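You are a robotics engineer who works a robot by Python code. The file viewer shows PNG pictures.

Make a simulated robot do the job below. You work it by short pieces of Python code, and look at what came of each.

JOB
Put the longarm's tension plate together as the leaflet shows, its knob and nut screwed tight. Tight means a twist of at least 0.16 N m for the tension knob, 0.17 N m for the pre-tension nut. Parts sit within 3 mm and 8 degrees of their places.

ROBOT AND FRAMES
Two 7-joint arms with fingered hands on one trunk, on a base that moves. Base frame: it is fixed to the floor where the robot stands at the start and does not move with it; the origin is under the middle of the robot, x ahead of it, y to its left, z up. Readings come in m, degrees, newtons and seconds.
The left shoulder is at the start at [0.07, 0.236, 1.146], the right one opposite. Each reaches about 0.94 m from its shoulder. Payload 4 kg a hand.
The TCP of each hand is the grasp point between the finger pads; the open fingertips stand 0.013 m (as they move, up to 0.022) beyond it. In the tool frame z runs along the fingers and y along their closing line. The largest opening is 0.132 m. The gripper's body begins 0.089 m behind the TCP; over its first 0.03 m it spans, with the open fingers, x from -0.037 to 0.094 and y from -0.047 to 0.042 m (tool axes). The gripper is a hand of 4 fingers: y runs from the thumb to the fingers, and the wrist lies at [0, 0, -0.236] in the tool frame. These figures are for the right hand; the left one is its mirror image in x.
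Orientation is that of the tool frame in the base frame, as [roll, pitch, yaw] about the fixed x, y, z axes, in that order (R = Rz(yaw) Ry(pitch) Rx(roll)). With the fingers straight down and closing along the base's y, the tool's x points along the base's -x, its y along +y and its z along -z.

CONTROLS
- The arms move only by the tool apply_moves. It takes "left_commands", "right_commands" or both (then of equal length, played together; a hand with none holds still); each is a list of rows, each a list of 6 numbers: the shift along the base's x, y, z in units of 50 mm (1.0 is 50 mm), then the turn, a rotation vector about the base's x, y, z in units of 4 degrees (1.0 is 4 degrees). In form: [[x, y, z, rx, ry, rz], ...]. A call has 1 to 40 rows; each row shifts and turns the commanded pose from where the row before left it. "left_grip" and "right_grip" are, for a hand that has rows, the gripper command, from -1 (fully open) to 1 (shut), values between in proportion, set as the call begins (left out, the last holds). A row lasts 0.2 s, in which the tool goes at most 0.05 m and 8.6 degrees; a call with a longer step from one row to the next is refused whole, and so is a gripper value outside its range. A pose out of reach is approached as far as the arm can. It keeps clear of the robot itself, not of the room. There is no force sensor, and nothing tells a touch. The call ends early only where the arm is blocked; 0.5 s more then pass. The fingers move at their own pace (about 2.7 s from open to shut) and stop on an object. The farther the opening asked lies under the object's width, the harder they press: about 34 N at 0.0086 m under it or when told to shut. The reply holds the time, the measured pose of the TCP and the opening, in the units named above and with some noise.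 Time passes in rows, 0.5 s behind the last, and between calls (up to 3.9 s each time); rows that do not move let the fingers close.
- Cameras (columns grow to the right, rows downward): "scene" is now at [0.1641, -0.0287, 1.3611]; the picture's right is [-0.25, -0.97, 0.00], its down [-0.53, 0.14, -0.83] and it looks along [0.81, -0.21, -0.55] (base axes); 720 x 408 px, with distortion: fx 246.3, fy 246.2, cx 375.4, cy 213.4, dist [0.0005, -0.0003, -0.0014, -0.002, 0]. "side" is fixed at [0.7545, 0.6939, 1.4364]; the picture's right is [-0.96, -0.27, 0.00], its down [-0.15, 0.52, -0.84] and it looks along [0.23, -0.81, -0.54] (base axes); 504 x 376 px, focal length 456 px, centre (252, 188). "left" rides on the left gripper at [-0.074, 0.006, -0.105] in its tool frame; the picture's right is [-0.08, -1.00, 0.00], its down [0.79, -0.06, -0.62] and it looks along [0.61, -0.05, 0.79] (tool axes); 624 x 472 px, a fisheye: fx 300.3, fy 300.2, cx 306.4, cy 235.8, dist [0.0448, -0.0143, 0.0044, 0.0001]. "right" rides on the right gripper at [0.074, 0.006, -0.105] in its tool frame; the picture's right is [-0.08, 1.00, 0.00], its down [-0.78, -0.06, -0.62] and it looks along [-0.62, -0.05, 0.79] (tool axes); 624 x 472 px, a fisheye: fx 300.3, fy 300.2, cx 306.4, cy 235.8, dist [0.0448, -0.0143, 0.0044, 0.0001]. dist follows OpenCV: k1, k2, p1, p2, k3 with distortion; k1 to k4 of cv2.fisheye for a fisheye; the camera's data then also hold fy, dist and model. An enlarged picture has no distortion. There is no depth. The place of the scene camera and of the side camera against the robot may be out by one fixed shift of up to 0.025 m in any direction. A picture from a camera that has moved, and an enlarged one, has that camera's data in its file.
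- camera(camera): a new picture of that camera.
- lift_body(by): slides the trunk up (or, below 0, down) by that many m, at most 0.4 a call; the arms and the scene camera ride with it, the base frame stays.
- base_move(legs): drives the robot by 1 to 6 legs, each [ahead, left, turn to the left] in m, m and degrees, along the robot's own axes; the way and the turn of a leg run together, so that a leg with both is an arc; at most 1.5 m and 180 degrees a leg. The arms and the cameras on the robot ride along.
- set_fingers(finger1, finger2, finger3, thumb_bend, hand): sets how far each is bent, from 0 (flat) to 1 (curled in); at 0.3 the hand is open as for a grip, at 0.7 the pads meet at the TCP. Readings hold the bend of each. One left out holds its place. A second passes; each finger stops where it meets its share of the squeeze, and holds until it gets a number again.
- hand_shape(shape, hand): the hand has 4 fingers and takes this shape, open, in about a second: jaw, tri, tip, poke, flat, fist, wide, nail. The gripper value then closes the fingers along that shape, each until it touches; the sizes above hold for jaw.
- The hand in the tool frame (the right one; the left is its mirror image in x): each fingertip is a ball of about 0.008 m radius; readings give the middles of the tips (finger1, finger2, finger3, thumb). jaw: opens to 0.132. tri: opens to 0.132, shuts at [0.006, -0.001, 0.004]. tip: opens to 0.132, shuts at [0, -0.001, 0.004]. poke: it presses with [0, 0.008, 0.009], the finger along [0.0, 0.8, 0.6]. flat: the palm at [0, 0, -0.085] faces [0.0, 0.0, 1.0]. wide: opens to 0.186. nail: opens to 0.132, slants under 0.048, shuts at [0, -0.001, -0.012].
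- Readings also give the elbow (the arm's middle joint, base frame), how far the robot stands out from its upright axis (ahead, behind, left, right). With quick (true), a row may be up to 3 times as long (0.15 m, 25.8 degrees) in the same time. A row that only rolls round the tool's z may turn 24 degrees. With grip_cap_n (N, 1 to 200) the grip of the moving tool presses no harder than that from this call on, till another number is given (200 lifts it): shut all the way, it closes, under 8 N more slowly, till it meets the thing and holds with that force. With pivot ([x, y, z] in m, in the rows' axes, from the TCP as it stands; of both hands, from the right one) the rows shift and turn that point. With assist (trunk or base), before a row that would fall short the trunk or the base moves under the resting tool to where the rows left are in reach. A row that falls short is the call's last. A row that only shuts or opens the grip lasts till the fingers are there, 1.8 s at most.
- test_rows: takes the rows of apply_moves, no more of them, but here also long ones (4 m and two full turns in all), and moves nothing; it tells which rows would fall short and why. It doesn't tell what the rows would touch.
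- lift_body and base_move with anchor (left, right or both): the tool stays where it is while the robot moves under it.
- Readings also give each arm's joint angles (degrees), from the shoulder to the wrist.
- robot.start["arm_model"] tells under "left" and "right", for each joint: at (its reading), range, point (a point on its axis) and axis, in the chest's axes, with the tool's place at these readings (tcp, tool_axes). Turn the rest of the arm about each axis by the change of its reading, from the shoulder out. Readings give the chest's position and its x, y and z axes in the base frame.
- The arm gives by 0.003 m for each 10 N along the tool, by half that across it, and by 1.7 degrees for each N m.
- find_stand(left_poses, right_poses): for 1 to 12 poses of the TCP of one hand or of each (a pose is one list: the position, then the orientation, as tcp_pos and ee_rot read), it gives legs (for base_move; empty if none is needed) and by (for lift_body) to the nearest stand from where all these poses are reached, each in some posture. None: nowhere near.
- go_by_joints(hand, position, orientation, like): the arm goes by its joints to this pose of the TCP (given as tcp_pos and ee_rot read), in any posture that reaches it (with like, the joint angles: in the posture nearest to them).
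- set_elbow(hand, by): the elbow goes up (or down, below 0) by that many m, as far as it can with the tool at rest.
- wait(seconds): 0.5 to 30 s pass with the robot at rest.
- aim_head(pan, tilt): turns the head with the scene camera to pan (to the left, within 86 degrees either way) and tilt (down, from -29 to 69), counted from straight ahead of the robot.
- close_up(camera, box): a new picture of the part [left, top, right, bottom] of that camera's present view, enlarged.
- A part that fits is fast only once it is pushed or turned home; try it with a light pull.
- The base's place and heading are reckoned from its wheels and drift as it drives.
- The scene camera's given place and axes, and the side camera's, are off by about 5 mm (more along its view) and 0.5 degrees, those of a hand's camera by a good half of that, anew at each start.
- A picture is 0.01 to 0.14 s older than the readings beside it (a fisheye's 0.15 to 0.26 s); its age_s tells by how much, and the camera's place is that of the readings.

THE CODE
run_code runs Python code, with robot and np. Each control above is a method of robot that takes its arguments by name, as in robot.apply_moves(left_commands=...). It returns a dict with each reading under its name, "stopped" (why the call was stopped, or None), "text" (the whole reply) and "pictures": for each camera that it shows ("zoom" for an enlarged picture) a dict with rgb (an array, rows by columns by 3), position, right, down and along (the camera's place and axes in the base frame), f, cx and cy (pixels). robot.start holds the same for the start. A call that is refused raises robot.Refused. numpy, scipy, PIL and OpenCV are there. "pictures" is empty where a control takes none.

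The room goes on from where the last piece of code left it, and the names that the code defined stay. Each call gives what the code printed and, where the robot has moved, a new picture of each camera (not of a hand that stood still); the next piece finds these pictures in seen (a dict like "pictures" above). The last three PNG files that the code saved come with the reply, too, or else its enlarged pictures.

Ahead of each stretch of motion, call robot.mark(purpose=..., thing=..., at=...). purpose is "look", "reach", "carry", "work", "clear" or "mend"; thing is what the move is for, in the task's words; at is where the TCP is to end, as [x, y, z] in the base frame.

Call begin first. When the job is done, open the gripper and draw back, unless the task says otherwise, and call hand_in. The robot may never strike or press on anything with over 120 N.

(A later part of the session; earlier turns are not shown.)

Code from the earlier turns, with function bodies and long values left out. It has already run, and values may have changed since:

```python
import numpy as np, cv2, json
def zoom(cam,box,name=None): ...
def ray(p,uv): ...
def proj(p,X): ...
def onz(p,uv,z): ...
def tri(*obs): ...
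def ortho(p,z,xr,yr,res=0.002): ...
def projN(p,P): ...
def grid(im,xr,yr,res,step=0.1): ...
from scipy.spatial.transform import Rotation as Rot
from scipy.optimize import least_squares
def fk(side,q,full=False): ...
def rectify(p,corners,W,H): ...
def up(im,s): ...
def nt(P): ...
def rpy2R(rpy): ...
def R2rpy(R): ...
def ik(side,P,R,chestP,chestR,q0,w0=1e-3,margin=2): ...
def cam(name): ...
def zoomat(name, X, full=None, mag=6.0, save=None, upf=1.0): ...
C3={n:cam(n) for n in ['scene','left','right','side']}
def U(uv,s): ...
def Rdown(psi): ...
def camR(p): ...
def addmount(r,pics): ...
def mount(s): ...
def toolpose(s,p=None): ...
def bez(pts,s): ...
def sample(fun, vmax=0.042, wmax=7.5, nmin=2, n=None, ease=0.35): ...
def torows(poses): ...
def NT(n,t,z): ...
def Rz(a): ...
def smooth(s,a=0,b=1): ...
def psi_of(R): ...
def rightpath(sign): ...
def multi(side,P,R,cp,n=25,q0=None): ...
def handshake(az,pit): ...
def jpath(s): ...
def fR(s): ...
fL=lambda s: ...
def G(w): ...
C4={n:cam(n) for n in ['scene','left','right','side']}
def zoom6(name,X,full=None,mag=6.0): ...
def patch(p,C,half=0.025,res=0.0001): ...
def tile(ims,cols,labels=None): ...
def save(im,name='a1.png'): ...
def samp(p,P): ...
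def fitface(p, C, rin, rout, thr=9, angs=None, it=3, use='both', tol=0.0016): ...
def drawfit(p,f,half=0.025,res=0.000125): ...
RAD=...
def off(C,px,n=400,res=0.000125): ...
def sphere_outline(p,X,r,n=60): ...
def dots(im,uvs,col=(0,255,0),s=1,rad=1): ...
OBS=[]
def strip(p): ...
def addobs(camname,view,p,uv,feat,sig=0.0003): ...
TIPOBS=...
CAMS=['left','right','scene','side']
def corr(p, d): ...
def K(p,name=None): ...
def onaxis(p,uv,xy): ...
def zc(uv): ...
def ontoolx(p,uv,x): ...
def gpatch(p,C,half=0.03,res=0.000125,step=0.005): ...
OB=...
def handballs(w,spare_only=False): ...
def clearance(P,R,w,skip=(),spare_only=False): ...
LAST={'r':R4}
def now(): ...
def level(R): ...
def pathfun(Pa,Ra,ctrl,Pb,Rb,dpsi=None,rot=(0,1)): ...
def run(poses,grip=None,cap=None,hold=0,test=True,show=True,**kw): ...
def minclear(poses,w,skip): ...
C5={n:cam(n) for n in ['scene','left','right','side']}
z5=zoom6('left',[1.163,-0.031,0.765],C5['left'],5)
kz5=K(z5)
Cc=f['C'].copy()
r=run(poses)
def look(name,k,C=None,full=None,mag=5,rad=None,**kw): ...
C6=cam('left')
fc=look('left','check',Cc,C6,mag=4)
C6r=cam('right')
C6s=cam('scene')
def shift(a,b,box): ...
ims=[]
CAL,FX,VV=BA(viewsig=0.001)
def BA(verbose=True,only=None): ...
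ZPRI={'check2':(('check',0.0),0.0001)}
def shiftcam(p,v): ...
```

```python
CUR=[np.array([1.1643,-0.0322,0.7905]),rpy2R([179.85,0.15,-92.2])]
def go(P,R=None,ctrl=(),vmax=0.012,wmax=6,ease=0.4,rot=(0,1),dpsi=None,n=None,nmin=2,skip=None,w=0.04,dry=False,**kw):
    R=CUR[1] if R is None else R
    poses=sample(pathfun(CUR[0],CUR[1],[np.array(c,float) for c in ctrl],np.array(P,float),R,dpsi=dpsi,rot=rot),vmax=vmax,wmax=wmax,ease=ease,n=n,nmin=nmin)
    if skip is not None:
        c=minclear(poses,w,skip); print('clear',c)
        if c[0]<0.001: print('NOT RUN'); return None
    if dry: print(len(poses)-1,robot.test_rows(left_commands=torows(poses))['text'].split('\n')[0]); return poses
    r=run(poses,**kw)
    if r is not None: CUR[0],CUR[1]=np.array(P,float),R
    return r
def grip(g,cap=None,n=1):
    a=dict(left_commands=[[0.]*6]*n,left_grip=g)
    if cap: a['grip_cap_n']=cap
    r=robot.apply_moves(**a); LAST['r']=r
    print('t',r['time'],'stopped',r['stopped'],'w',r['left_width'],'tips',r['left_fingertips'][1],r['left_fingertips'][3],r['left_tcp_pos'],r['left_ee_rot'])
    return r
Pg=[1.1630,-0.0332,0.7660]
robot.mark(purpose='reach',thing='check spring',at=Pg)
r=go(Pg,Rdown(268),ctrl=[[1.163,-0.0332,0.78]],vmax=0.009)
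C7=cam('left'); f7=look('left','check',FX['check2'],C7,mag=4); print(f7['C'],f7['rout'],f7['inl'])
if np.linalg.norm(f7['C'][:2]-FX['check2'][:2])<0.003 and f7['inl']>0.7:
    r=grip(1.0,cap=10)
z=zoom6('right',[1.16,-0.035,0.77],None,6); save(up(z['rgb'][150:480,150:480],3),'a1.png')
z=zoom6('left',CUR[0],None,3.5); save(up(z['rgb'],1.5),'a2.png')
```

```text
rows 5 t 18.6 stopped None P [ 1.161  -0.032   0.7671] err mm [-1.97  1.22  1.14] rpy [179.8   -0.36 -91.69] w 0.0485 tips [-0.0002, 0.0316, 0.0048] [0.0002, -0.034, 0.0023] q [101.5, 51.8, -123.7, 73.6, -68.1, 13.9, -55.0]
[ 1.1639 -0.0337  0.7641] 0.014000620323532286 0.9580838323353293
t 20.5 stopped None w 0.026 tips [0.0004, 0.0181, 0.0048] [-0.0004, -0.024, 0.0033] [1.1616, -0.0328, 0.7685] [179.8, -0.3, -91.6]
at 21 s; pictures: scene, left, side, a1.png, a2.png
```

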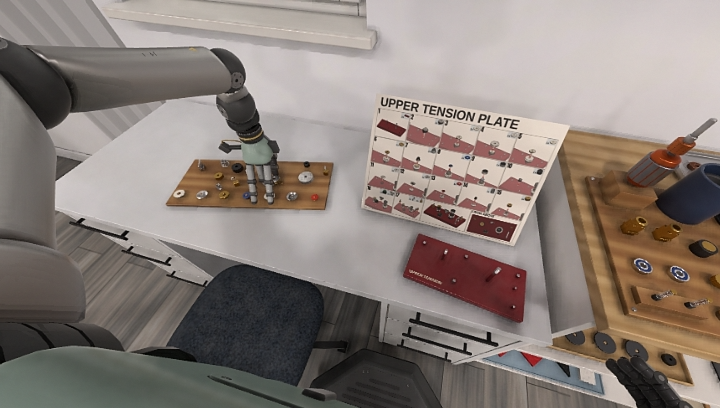

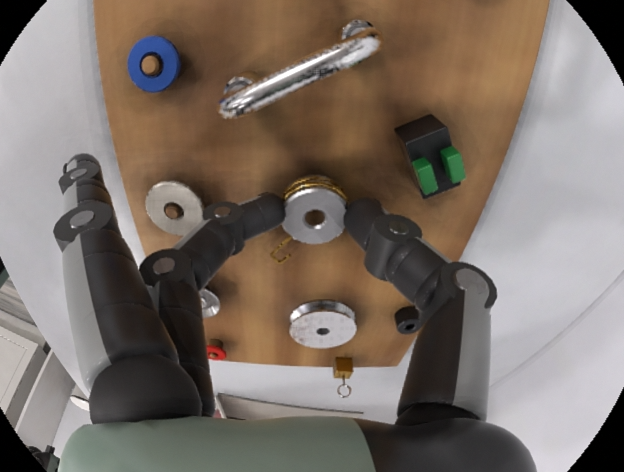

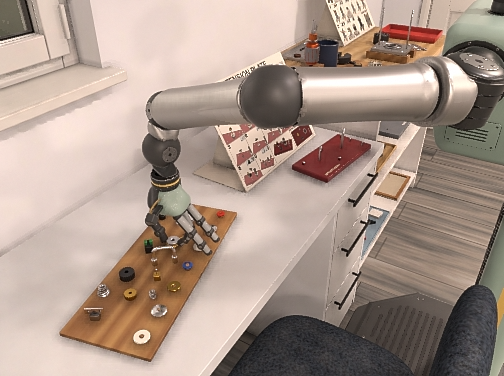

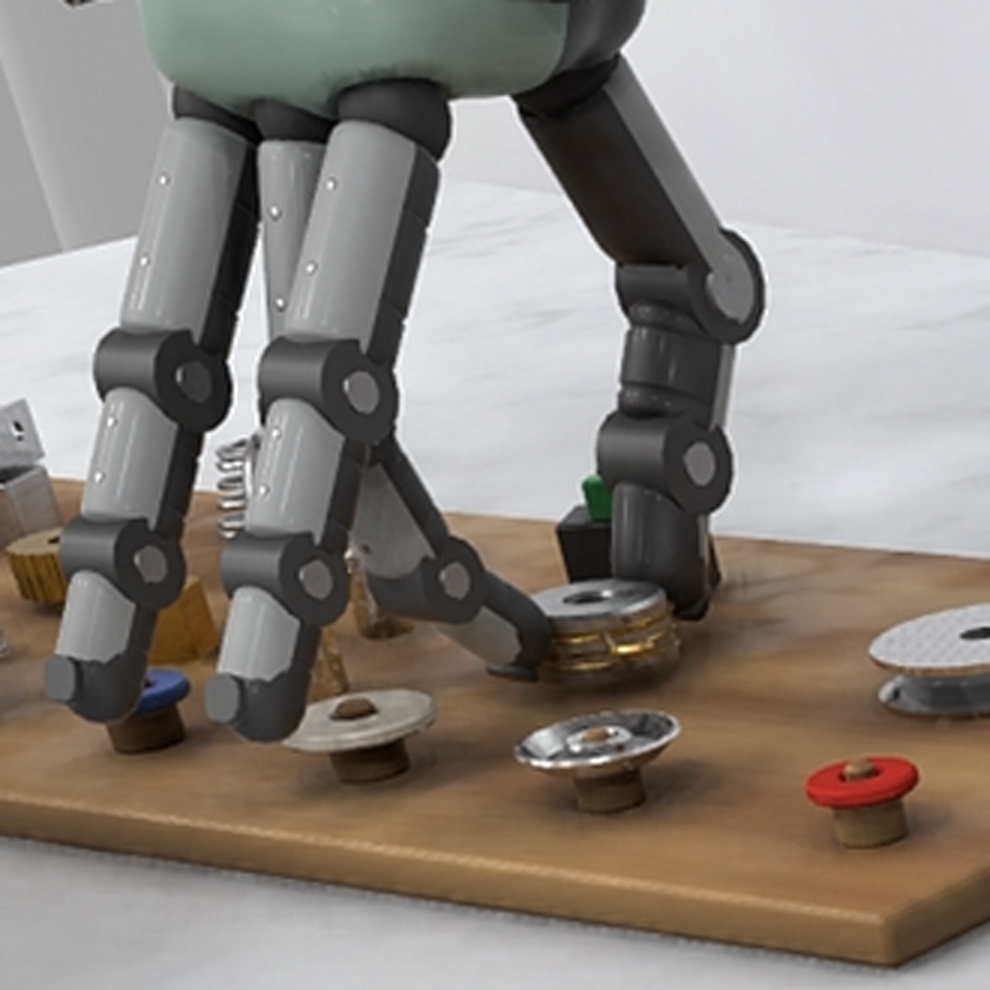

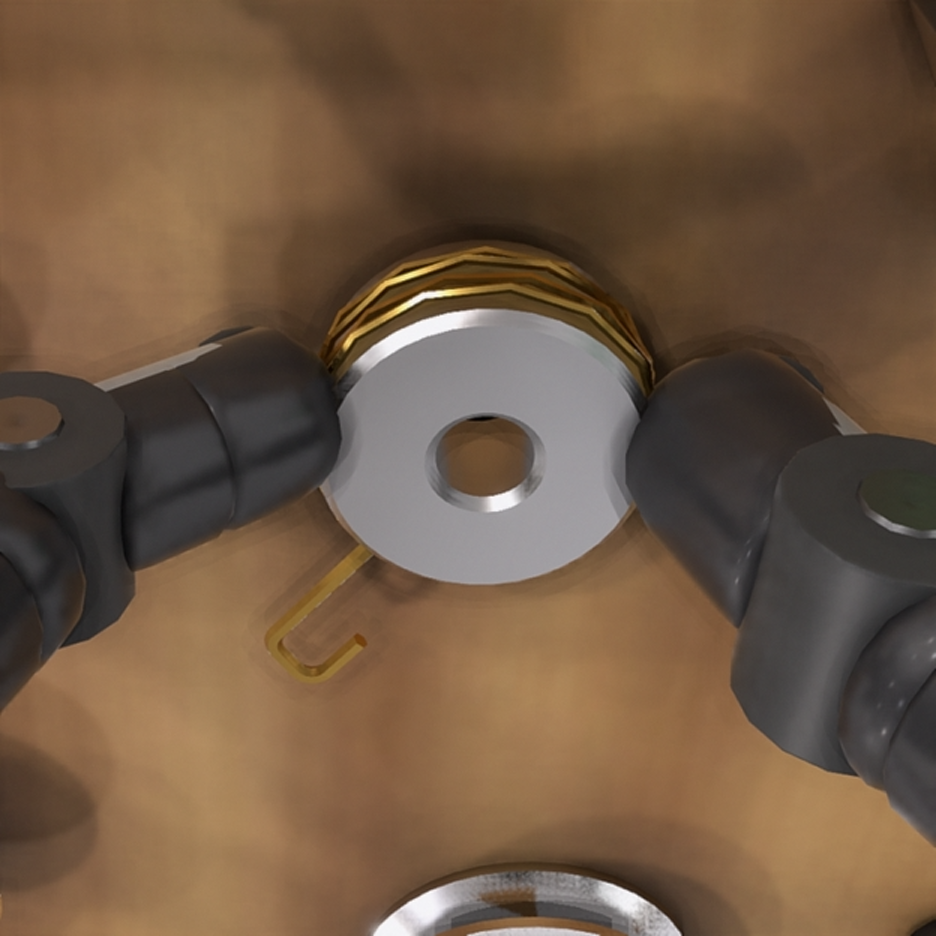

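```python
print(r['left_fingertips'],r['left_bend'])
def intool(k,guess,full=None,rtrue=None,mag=4,rad=None,**kw):
    # place of a held ring's top face in the tool frame, from the left camera alone (depth by its known radius)
    full=full or cam('left'); Pt,Rt=toolpose('left',full)
    z=zoom6('left',Pt+Rt@np.array(guess),full,mag); kz=K(z)
    # express the camera in a frame with z up along the tool axis
    Fm=np.diag([1,-1,-1.])@Rt.T
    q=dict(kz); q['position']=Fm@(kz['position']-Pt)
    for a in('right','down','along'): q[a]=Fm@kz[a]
    g=np.diag([1,-1,-1.])@np.array(guess,float)
    f=fitface(q,g,*(rad or RAD[k]),**kw)
    rt=rtrue or RTRUE[k]; X=q['position']+(f['C']-q['position'])*rt/f['rout']
    f['tool']=np.diag([1,-1,-1.])@X; f['q']=q; f['z']=z
    return f
RTRUE={'check':0.0140,'felt1':0.0145,'felt2':0.0145,'blue':0.0105,'red':0.0094,'gold':0.0134,'wheel':0.0218}
f0=intool('check',[0,-0.002,0.003]); print(f0['tool'],f0['C'],f0['rin'],f0['rout'],f0['inl'])
robot.mark(purpose='carry',thing='check spring',at=[0.8474,-0.6041,0.7775])
r=go(CUR[0]+[0,0,0.035],vmax=0.012,ease=0.45)
f1=intool('check',f0['tool']); print(f1['tool'],f1['C'],f1['rin'],f1['rout'],f1['inl'])
save(tile([drawfit(f0['q'],f0,0.04,0.00016),drawfit(f1['q'],f1,0.04,0.00016)],2),'a2.png')
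z=zoom6('right',CUR[0],None,6); save(up(z['rgb'][150:480,150:480],3),'a1.png')
```

```text
[[-0.0232, 0.0922, -0.0039], [0.0004, 0.0181, 0.0048], [0.0231, 0.093, -0.0046], [-0.0004, -0.024, 0.0033]] [0.1, 0.64, 0.1, 0.61]
[-0.002  -0.0025 -0.003 ] [ 0.0021  0.003  -0.003 ] 0.0045464748423901195 0.014817367349857462 0.6585365853658537
rows 5 t 22.0 stopped None P [ 1.1624 -0.0319  0.8023] err mm [-0.57  1.3   1.25] rpy [179.8   -0.36 -91.69] w 0.0248 tips [0.0004, 0.0181, 0.0048] [-0.0004, -0.024, 0.0033] q [105.2, 52.5, -122.8, 74.5, -72.3, 14.7, -55.7]
[ 0.0031 -0.0029  0.0033] [-0.0012  0.0024  0.003 ] 0.005098572648033291 0.013196408980152832 0.9337349397590361
at 22 s; pictures: scene, left, side, a2.png, a1.png
```

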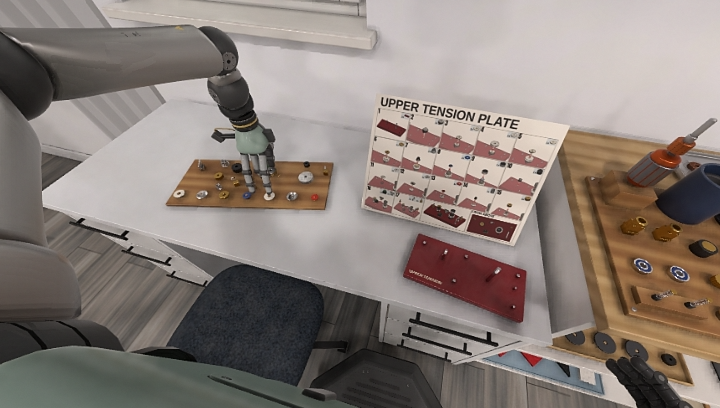

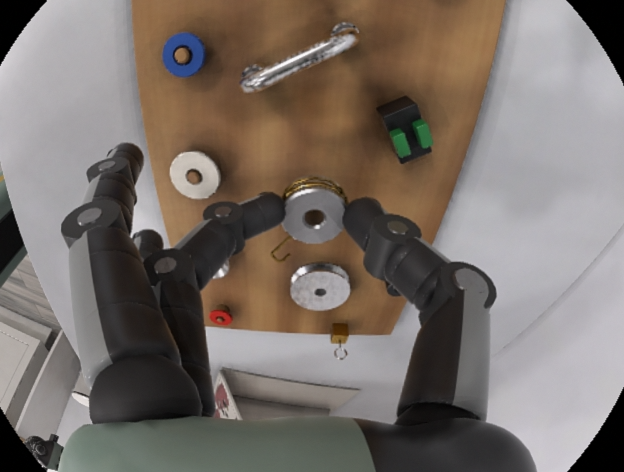

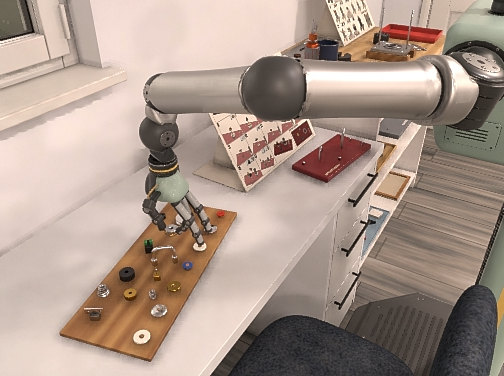

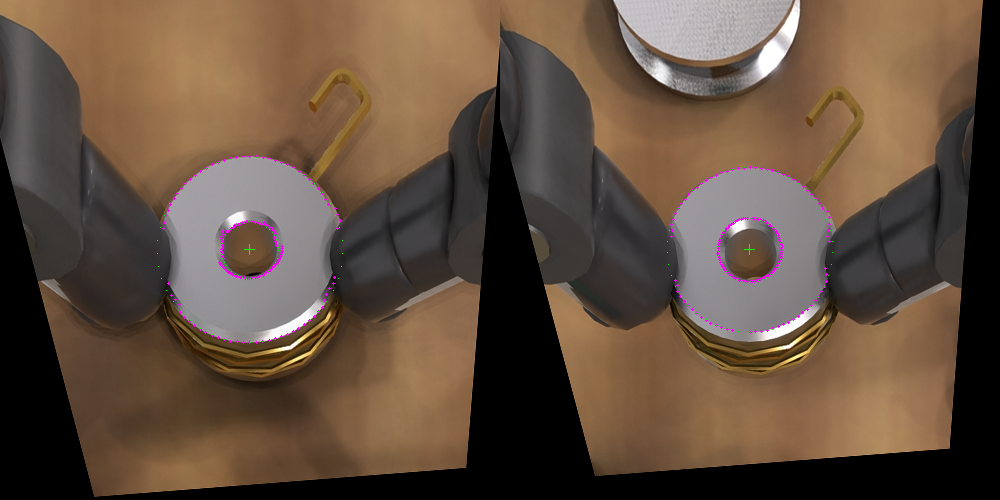

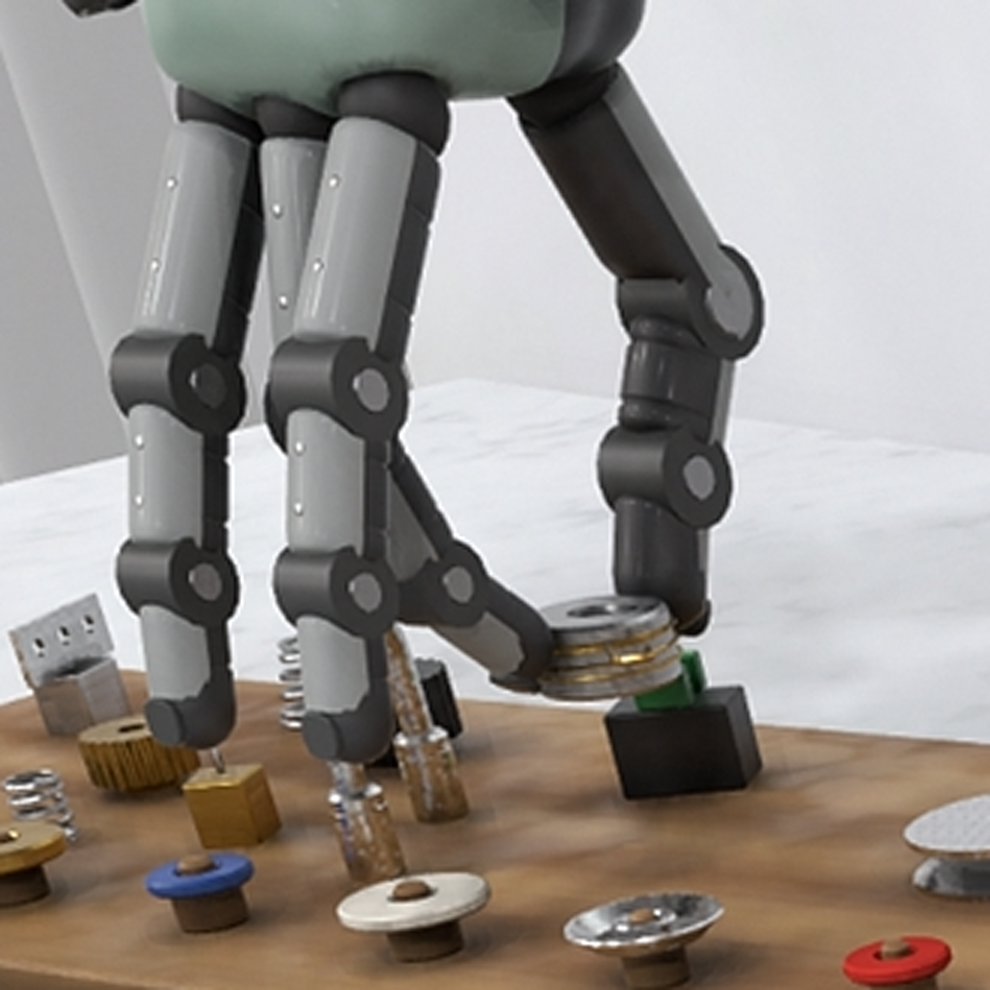

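```python
print(r['text'])
```

```text
time: 22.0
left_tcp_pos: [1.1612, -0.0321, 0.8033]
left_ee_rot: [179.8, -0.3, -91.6]
left_width: 0.0248
left_shape: tip
left_bend: [0.25, 0.64, 0.25, 0.61]
left_fingertips: [[-0.023, 0.0791, 0.0038], [0.0004, 0.0181, 0.0048], [0.0232, 0.0784, 0.0034], [-0.0004, -0.024, 0.0033]]
left_joint angles: [105.2, 52.5, -122.8, 74.5, -72.3, 14.7, -55.7]
left_elbow: [0.9008, 0.0695, 1.1894]
right_tcp_pos: [0.6346, -0.6571, 0.8946]
right_ee_rot: [-166.9, -89.6, 17.1]
right_width: 0.1154
right_shape: jaw
right_bend: [0.35, 0.35, 0.35, 0.36]
right_fingertips: [[0.0238, 0.0658, 0.005], [0.0004, 0.0657, 0.0052], [-0.0236, 0.0661, 0.0053], [0.0004, -0.0675, 0.0025]]
right_joint angles: [76.4, 137.1, -145.8, 136.1, 5.2, 52.9, 118.8]
right_elbow: [0.2031, -0.7635, 1.177]
left joints allow a turn about the tool's z of: [120.0, -230.0]
trunk travel left (down, up): [-0.625, 0.315]
robot x, y, heading: [0.4937, -0.3354, -14.2]
stands out: [0.642, 0.288, 0.573, 0.563]
chest position: [0.4929, -0.3367, 1.1455]
chest axes: [[0.9686, -0.2484, -0.0016], [0.2484, 0.9687, -0.0002], [0.0016, -0.0002, 1.0]]
head pan, tilt: [15.0, 53.9]
at 22 s; pictures: none, as the robot has not moved
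```

```python
t=robot.test_rows(left_commands=[[0.]*6]); print(t['text']); print(t.keys())
p=cam('left'); save(p['rgb'],'a1.png')
SPARE=[0.079,0.0036]
def handballs(w,spare_only=False,spare=None):
    out=[]
    def seg(a,b,r): 
        for s in np.linspace(0,1,8): out.append([*(np.array(a)+(np.array(b)-np.array(a))*s),r])
    states=[(0.103,-0.0128,0.088,-0.031),(0.093,-0.004,0.083,-0.025),(0.079,0.0036,0.076,-0.019)]
    for y,z,yd,zd in (states if spare is None else [states[spare]]):
      for x in (-0.023,0.023):
        seg([x,0.031,-0.092],[x,yd,zd],0.0105); seg([x,yd,zd],[x,y,z],0.0085)
    if not spare_only:
        y=w/2+0.008
        seg([0,y,0.0045],[0,y+0.016,-0.0115],0.0085); seg([0,y+0.016,-0.0115],[0,y*0.6+0.034,-0.045],0.0105)
        seg([0,-y-0.001,0.003],[0,-y-0.011,-0.017],0.0095); seg([0,-y-0.011,-0.017],[0,-y*0.6-0.037,-0.046],0.0115)
    return np.array(out)
print('main',[(psi,int(clearance([*FX['main'][:2],0.7775],Rdown(psi),0.045,skip=['main'])[0]*1000)) for psi in range(165,275,4)])
```

```text
every row is in reach
left fingertips at the last pose, as now bent (base frame): [[1.084, -0.007, 0.798], [1.144, -0.032, 0.797], [1.082, -0.053, 0.798], [1.186, -0.034, 0.799]]
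dict_keys(['stopped', 'text', 'every row is in reach', 'left fingertips at the last pose, as now bent (base frame)', 'pictures'])
main [(165, -5), (169, -4), (173, -1), (177, 4), (181, 9), (185, 6), (189, 1), (193, -3), (197, -5), (201, -4), (205, -1), (209, 3), (213, 8), (217, 14), (221, 19), (225, 25), (229, 30), (233, 36), (237, 41), (241, 44), (245, 40), (249, 35), (253, 30), (257, 25), (261, 21), (265, 16), (269, 11), (273, 6)]
at 22 s; pictures: scene, side, a1.png
```

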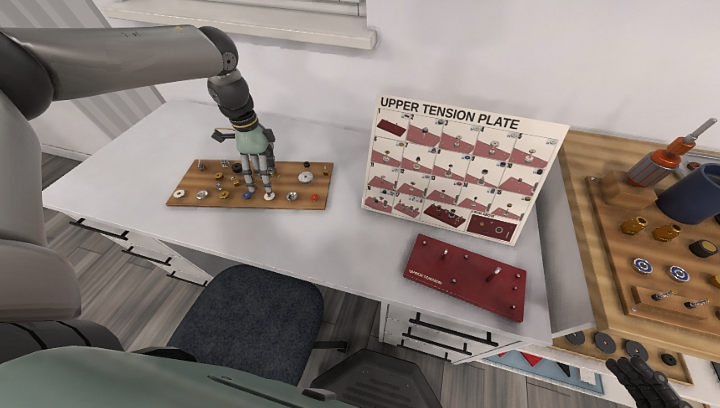

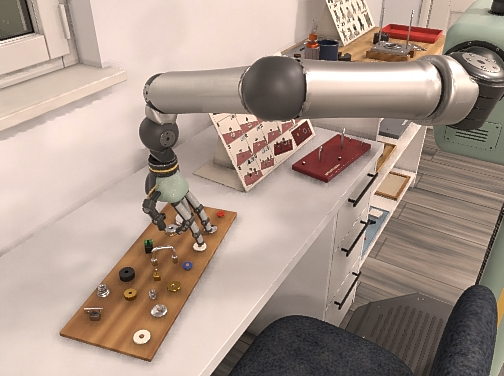

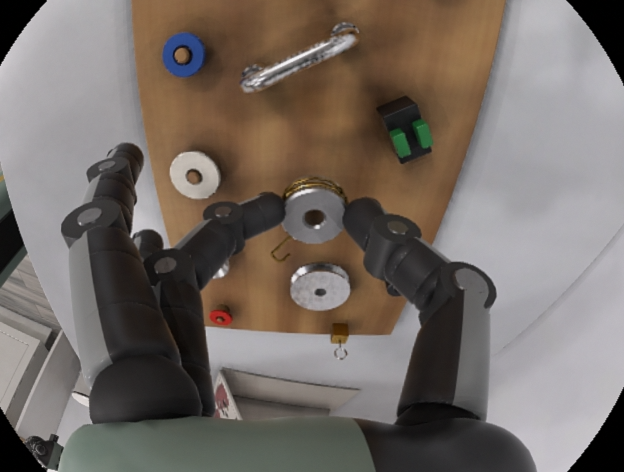

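```python
LBL=np.array([1.0715,-0.297,0.745]);LBR=np.array([0.946,-0.697,0.745]);LTL=np.array([1.21,-0.34,1.01])
def leafclear(poses):
    e1=LBR-LBL; L1=np.linalg.norm(e1); e1=e1/L1; e2=LTL-LBL; e2=e2-e1*(e2@e1); L2=np.linalg.norm(e2); e2/=L2
    B=np.vstack([handballs(0.04),[[-0.085,0.005,-0.115,0.03],[0,0,-0.13,0.055],[0,0,-0.2,0.05],[0,0,-0.26,0.07]]]); best=1
    for P,R in poses:
        X=P+B[:,:3]@R.T-LBL; a=np.clip(X@e1,0,L1); b=np.clip(X@e2,0,L2)
        best=min(best,(np.linalg.norm(X-a[:,None]*e1-b[:,None]*e2,axis=1)-B[:,3]).min())
    return round(best,3)
def tcpfor(X,R,t): return np.array(X,float)-R@np.array(t,float)
Rp=Rdown(192); tin=np.array([0.0025,-0.0029,0.0026])
Ph=tcpfor(FX['main']+[0,0,0.012+0.007],Rp,tin); print(Ph)
ctrl=[CUR[0]+[-0.02,0,0.07],[1.0,-0.2,0.89],[0.86,-0.5,0.90],Ph+[0,0,0.03]]
ps=go(Ph,Rp,ctrl,vmax=0.045,wmax=8,ease=0.3,dry=True,skip=['check']); print(leafclear(ps))
if leafclear(ps)>0.02: r=go(Ph,Rp,ctrl,vmax=0.045,wmax=8,ease=0.3,hold=1)
print(r['left_bend'])
z=zoom6('right',FX['main']+[0,0,0.008],None,6); save(up(z['rgb'],1.6),'a1.png')
z=zoom6('left',CUR[0]-[0,0,0.012],None,3.5); save(up(z['rgb'],1.5),'a2.png')
```

```text
[ 0.8493 -0.6007  0.8515]
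clear (0.0196, 'main')
19 every row is in reach
0.099
rows 20 t 27.2 stopped None P [ 0.8491 -0.5991  0.8522] err mm [-0.11  1.61  0.71] rpy [ 179.73   -0.17 -167.77] w 0.0 tips [-0.0004, 0.0043, 0.0054] [0.0008, -0.0075, 0.0027] q [112.8, -16.8, -109.7, 86.8, -64.5, 23.3, -48.3]
[0.27, 0.72, 0.27, 0.7]
at 27 s; pictures: scene, right, left, side, a1.png, a2.png
```

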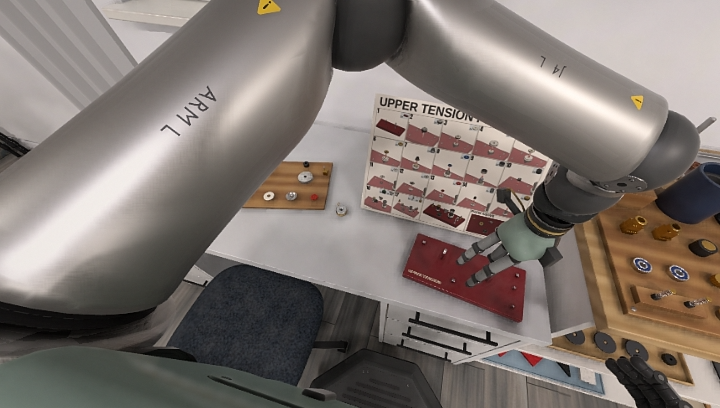

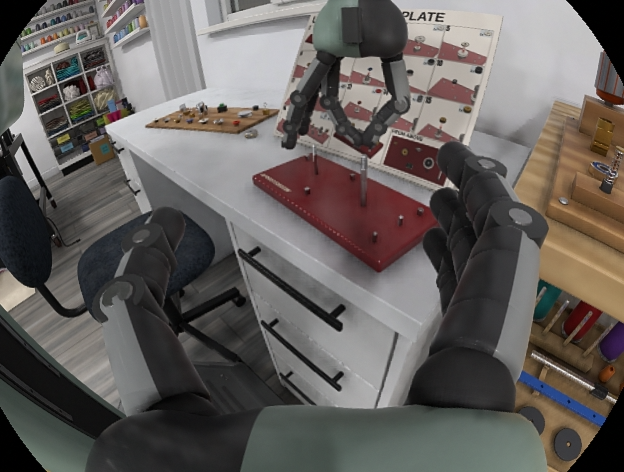

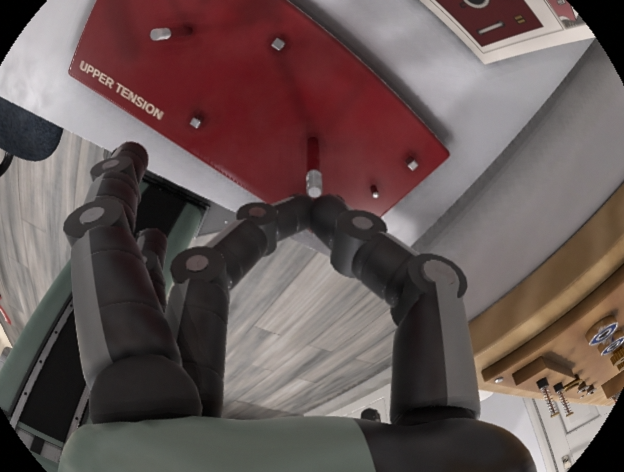

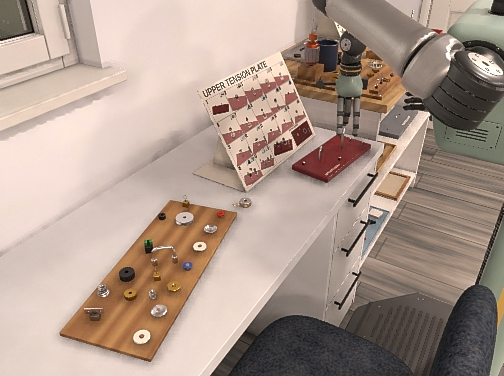

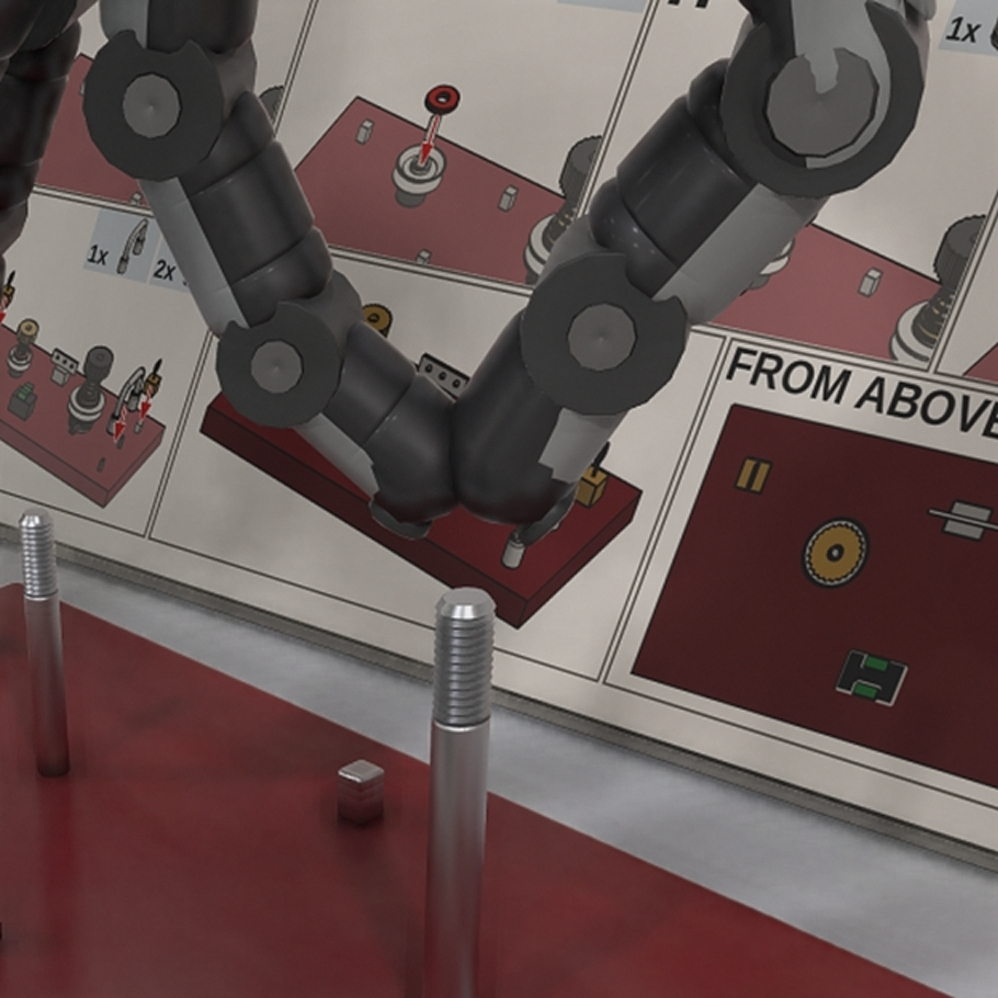

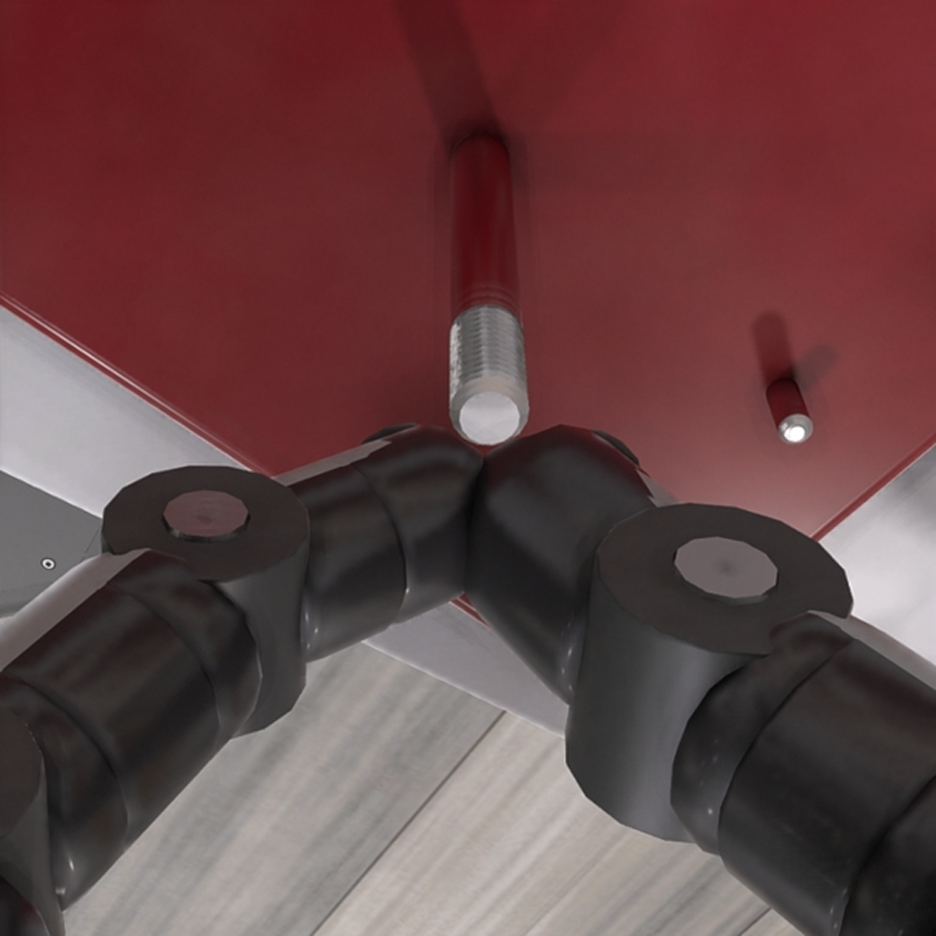

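```python
C8={n:cam(n) for n in ['scene','left','right','side']}; R8=r
Xd,e=tri((K(C8['scene'],'scene'),(341,210)),(K(C8['side'],'side'),(245,202)),(K(C8['right'],'right'),(251,133))); print(Xd,e)
zs8=zoom6('scene',Xd,C8['scene']); zd8=zoom6('side',Xd,C8['side']); zr8=zoom6('right',Xd,C8['right'])
def crop(z,X,h=90,s=3):
    u,v=proj(K(z),X); im=cv2.getRectSubPix(z['rgb'],(2*h,2*h),(float(u),float(v))); return up(im,s)
save(tile([crop(z,Xd) for z in (zs8,zd8,zr8)],3),'a1.png')
# the shut fingertips against the stud, for the calibration
zr=zoom6('right',FX['main']+[0,0,0.008],C8['right'],6); P8,Rt8=toolpose('left',C8['left'])
im=up(zr['rgb'],2.5)
for i in (1,3): dots(im,sphere_outline(K(zr),P8+Rt8@np.array(R8['left_fingertips'][i]),0.008,40),s=2.5)
dots(im,[proj(K(zr),FX['main'])],s=2.5,col=(255,0,0),rad=2)
save(im[450:1150,400:1100],'a2.png')
print(P8,R8['left_tcp_pos'],CUR[0])
```

```text
[ 1.0556 -0.2473  0.7505] [0.0002, 0.0001, 0.0002]
[ 0.8491 -0.5991  0.8522] [0.8484, -0.5995, 0.8529] [ 0.8493 -0.6007  0.8515]
at 27 s; pictures: a1.png, a2.png
```

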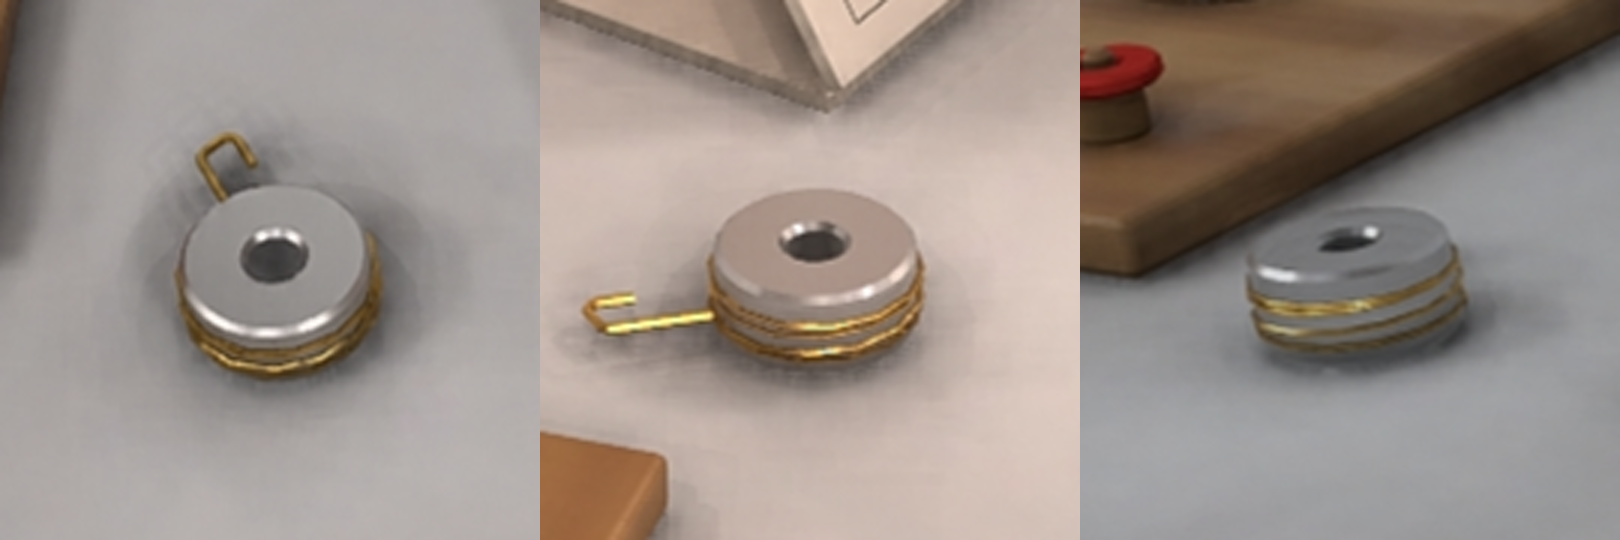

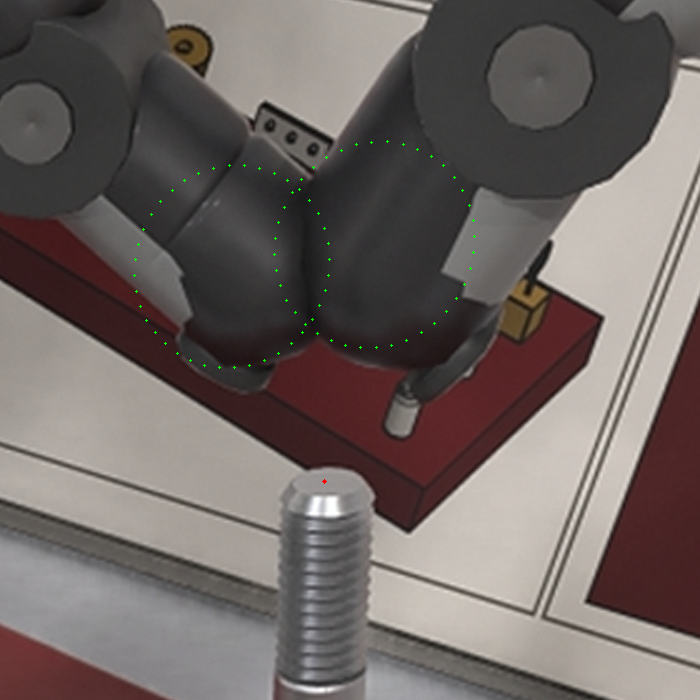

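```python
kzs=K(zs8); kzd=K(zd8)
def uncrop(z,X,uv,h=90,s=3):
    u,v=proj(K(z),X); return np.array([u+0.5-h+uv[0]/s,v+0.5-h+uv[1]/s])
Xc,e=tri((kzs,uncrop(zs8,Xd,(274,254))),(kzd,uncrop(zd8,Xd,(815-540,241))),(K(zr8),uncrop(zr8,Xd,(1352-1080,237)))); print(Xc,e)
Xh,e=tri((kzs,uncrop(zs8,Xd,(200,156))),(kzd,uncrop(zd8,Xd,(603-540,330)))); print(Xh,e,np.degrees(np.arctan2(*(Xh-Xc)[1::-1])))
OB['check']=[(Xc[0],Xc[1],0.016,Xc[2])]
OB['board']=[(x,-0.187,0.01,0.7525) for x in np.arange(1.075,1.24,0.01)]
for psi in range(200,340,10):
    ps=[(np.array([Xc[0],Xc[1],0.757]),Rdown(psi))]
    print(psi,clearance(*ps[0],0.044,skip=['check']),leafclear(ps),end=' | ')
```

```text
[ 1.0553 -0.2488  0.755 ] [0.0002, 0.0005, 0.0006]
[ 1.083  -0.2329  0.7439] [0.0001, 0.0001] 29.86420189209198
200 (0.0138, 'board') 0.01 | 210 (0.0246, 'board') 0.008 | 220 (0.0359, 'board') 0.007 | 230 (0.0417, 'board') 0.011 | 240 (0.0469, 'board') 0.019 | 250 (0.0519, 'board') 0.028 | 260 (0.0477, 'board') 0.035 | 270 (0.0424, 'board') 0.041 | 280 (0.0369, 'board') 0.046 | 290 (0.0314, 'board') 0.048 | 300 (0.0261, 'board') 0.045 | 310 (0.0214, 'board') 0.04 | 320 (0.0174, 'board') 0.031 | 330 (0.0141, 'board') 0.018 |
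at 27 s; pictures: none, as the robot has not moved
```

```python
CUR[0]=CUR[0]+np.array([-0.0004,0.0012,0.0010]); CUR[1]=rpy2R([179.75,-0.17,-167.8])
Ph=np.array([Xc[0]-0.0007,Xc[1],0.778])
robot.mark(purpose='mend',thing='check spring',at=Ph.tolist())
r=robot.hand_shape(shape='nail',hand='left'); print(r['left_fingertips'],r['left_bend'])
ctrl=[CUR[0]+[0.01,0.05,0.03],[0.98,-0.33,0.88],Ph+[0,0,0.06]]
ps=go(Ph,Rdown(255),ctrl,vmax=0.04,wmax=8,ease=0.3,dry=True,skip=['check'],w=0.08); print(leafclear(ps))
if ps and leafclear(ps)>0.02: r=go(Ph,Rdown(255),ctrl,vmax=0.04,wmax=8,ease=0.3,grip=G(0.044))
print(r['left_fingertips'],r['left_bend'])
z=zoom6('right',CUR[0]+[0,0,0.01],None,6); save(up(z['rgb'][100:520,100:520],2.5),'a1.png')
z=zoom6('left',CUR[0]-[0,0,0.006],None,3); save(up(z['rgb'],1.5),'a2.png')
```

```text
[[-0.0237, 0.1018, -0.0115], [-0.0001, 0.0702, 0.0071], [0.0234, 0.1008, -0.0113], [-0.0001, -0.0684, 0.0071]] [0.02, 0.32, 0.02, 0.33]
clear (0.029, 'main')
14 every row is in reach
0.032
rows 14 t 31.4 stopped None P [ 1.0542 -0.2463  0.7761] err mm [-0.46  2.54 -1.9 ] rpy [-179.85   -0.07 -105.18] w 0.0427 tips [-0.0008, 0.0307, -0.0097] [-0.0004, -0.033, -0.0123] q [105.5, 37.6, -122.7, 102.4, -64.7, 6.9, -27.9]
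[[-0.023, 0.103, -0.0124], [-0.0008, 0.0307, -0.0097], [0.0234, 0.1032, -0.0133], [-0.0004, -0.033, -0.0123]] [0.01, 0.61, 0.01, 0.42]
at 31 s; pictures: scene, right, left, side, a1.png, a2.png
```

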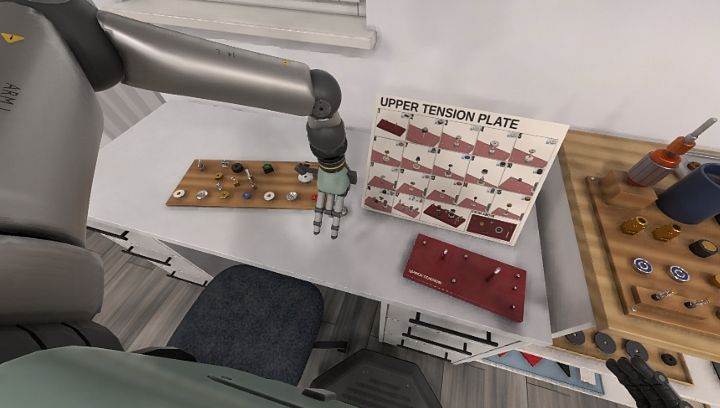

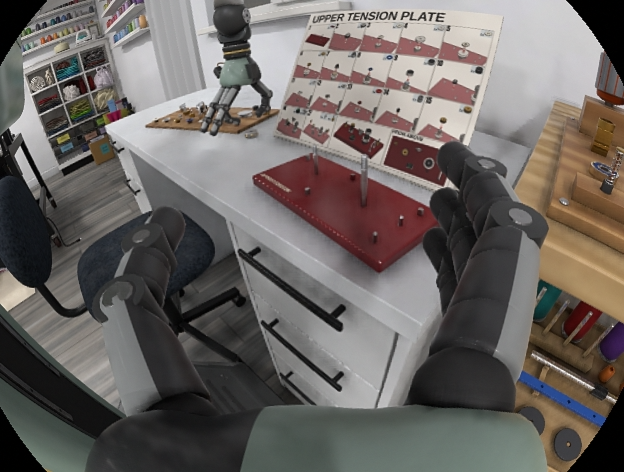

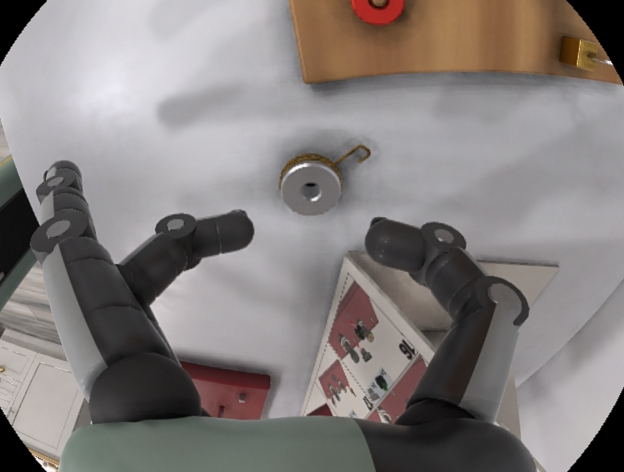

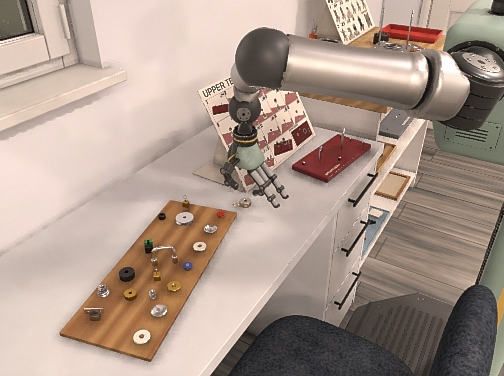

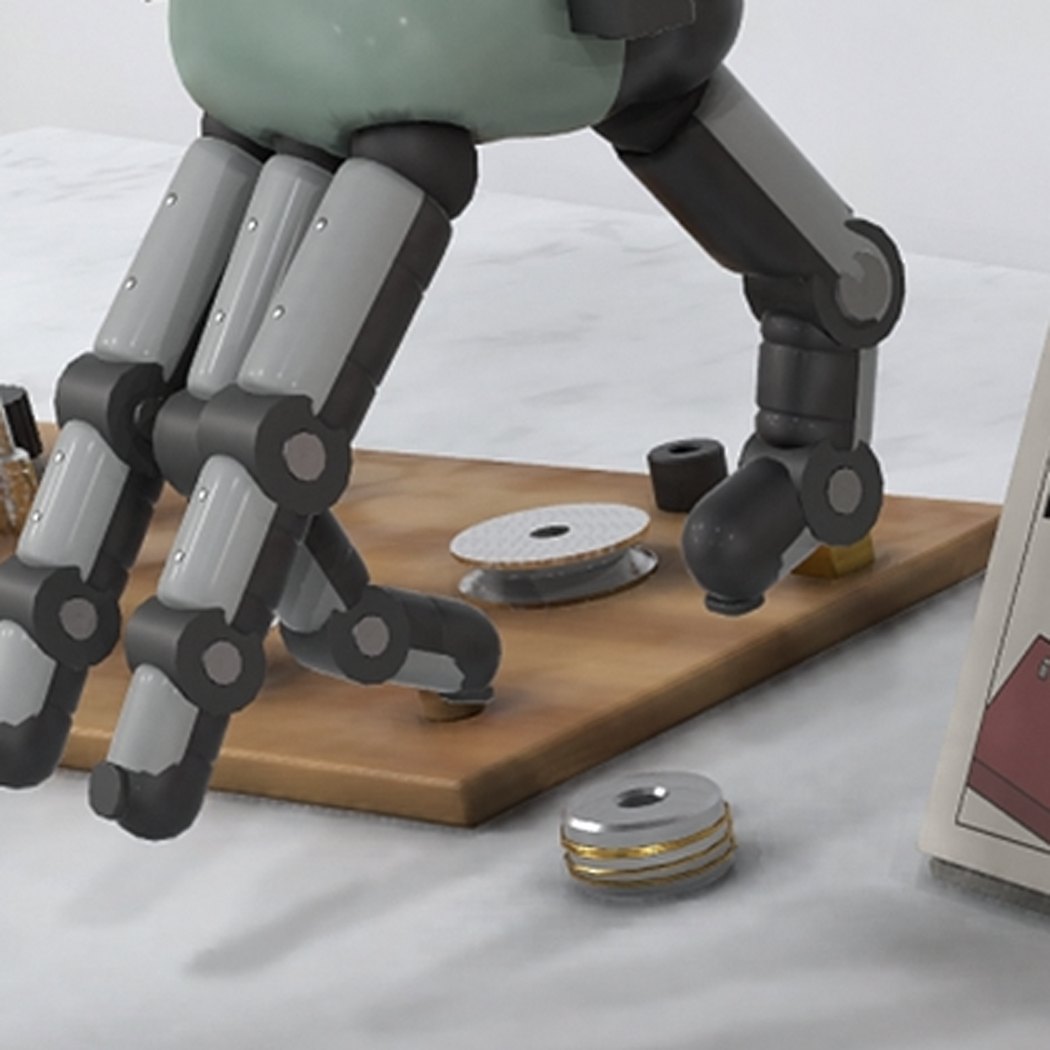

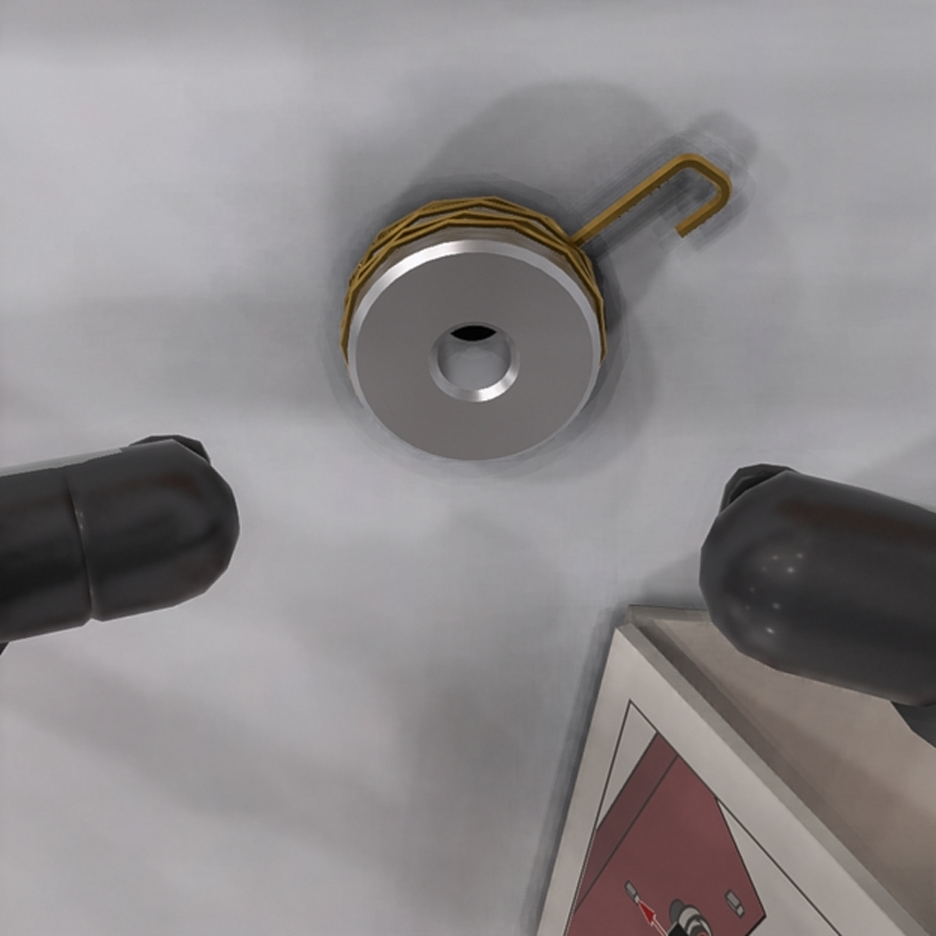

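```python
C9=cam('left'); P9,Rt9=toolpose('left',C9)
g=Rt9.T@(Xc-P9); f9=intool('check',g,C9); print(g,f9['tool'],f9['C'],f9['rin'],f9['rout'],f9['inl'])
Xw=P9+Rt9@f9['tool']; print('world',Xw,Xc,'tcp',P9,r['left_tcp_pos'],CUR[0])
save(drawfit(f9['q'],f9,0.04,0.00016),'a1.png')
```

```text
[ 0.0021 -0.0017  0.0212] [ 0.0004 -0.0014  0.0226] [-0.0004  0.0013 -0.0212] 0.005349744061573899 0.013846050205811278 0.9886363636363636
world [ 1.0555 -0.2471  0.7535] [ 1.0553 -0.2488  0.755 ] tcp [ 1.0542 -0.2463  0.7761] [1.0538, -0.2484, 0.7776] [ 1.0546 -0.2488  0.778 ]
at 31 s; pictures: a1.png
```

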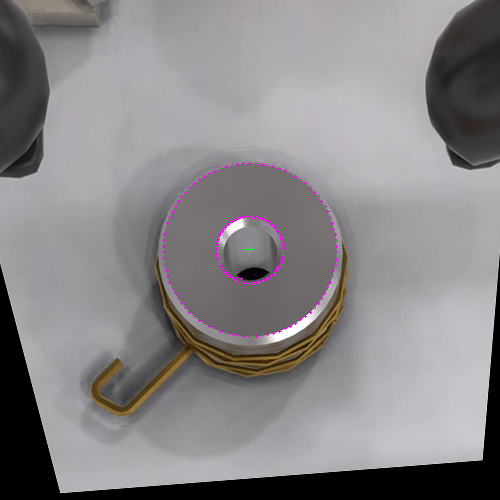

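```python
Pg=CUR[0]+Rt9@np.array([0.0004,-0.0004,0.0358]); print(Pg)
robot.mark(purpose='mend',thing='check spring',at=Pg.tolist())
r=go(Pg,vmax=0.011,ease=0.35)
r=grip(1.0,cap=6); print(r['left_fingertips'])
za=zoom6('right',Xc,None,6); zla=zoom6('left',CUR[0],None,3.5)
r=go(CUR[0]+[0,0,0.028],vmax=0.008,ease=0.5); print(r['left_fingertips'])
zb_=zoom6('right',CUR[0],None,6); zlb=zoom6('left',CUR[0],None,3.5)
save(tile([crop(za,Xc,110,3),crop(zb_,CUR[0]+[0,0,0.012],110,3)],2),'a1.png')
save(tile([zla['rgb'],zlb['rgb']],2),'a2.png')
```

```text
[ 1.055  -0.2494  0.7422]
rows 6 t 32.9 stopped None P [ 1.0539 -0.2482  0.7424] err mm [-1.05  1.2   0.23] rpy [-179.87    0.06 -105.06] w 0.0427 tips [-0.0008, 0.0307, -0.0097] [-0.0004, -0.033, -0.0123] q [102.4, 36.1, -125.0, 100.2, -61.0, 5.0, -28.4]
t 34.6 stopped None w 0.0245 tips [0.0004, 0.019, -0.0109] [-0.0002, -0.0235, -0.0115] [1.0541, -0.25, 0.741] [-179.7, 0.1, -105.1]
[[-0.0234, 0.0958, -0.0056], [0.0004, 0.019, -0.0109], [0.0228, 0.0945, -0.0054], [-0.0002, -0.0235, -0.0115]]
rows 5 t 36.1 stopped None P [ 1.0535 -0.2487  0.7697] err mm [-1.5   0.7  -0.53] rpy [-179.89    0.03 -105.21] w 0.024 tips [0.0004, 0.019, -0.0109] [-0.0002, -0.0234, -0.0123] q [105.3, 37.0, -123.6, 102.1, -63.7, 6.8, -27.7]
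[[-0.0236, 0.0873, -0.0003], [0.0004, 0.019, -0.0109], [0.0225, 0.0868, 0.0001], [-0.0002, -0.0234, -0.0123]]
at 36 s; pictures: scene, left, side, a1.png, a2.png
```

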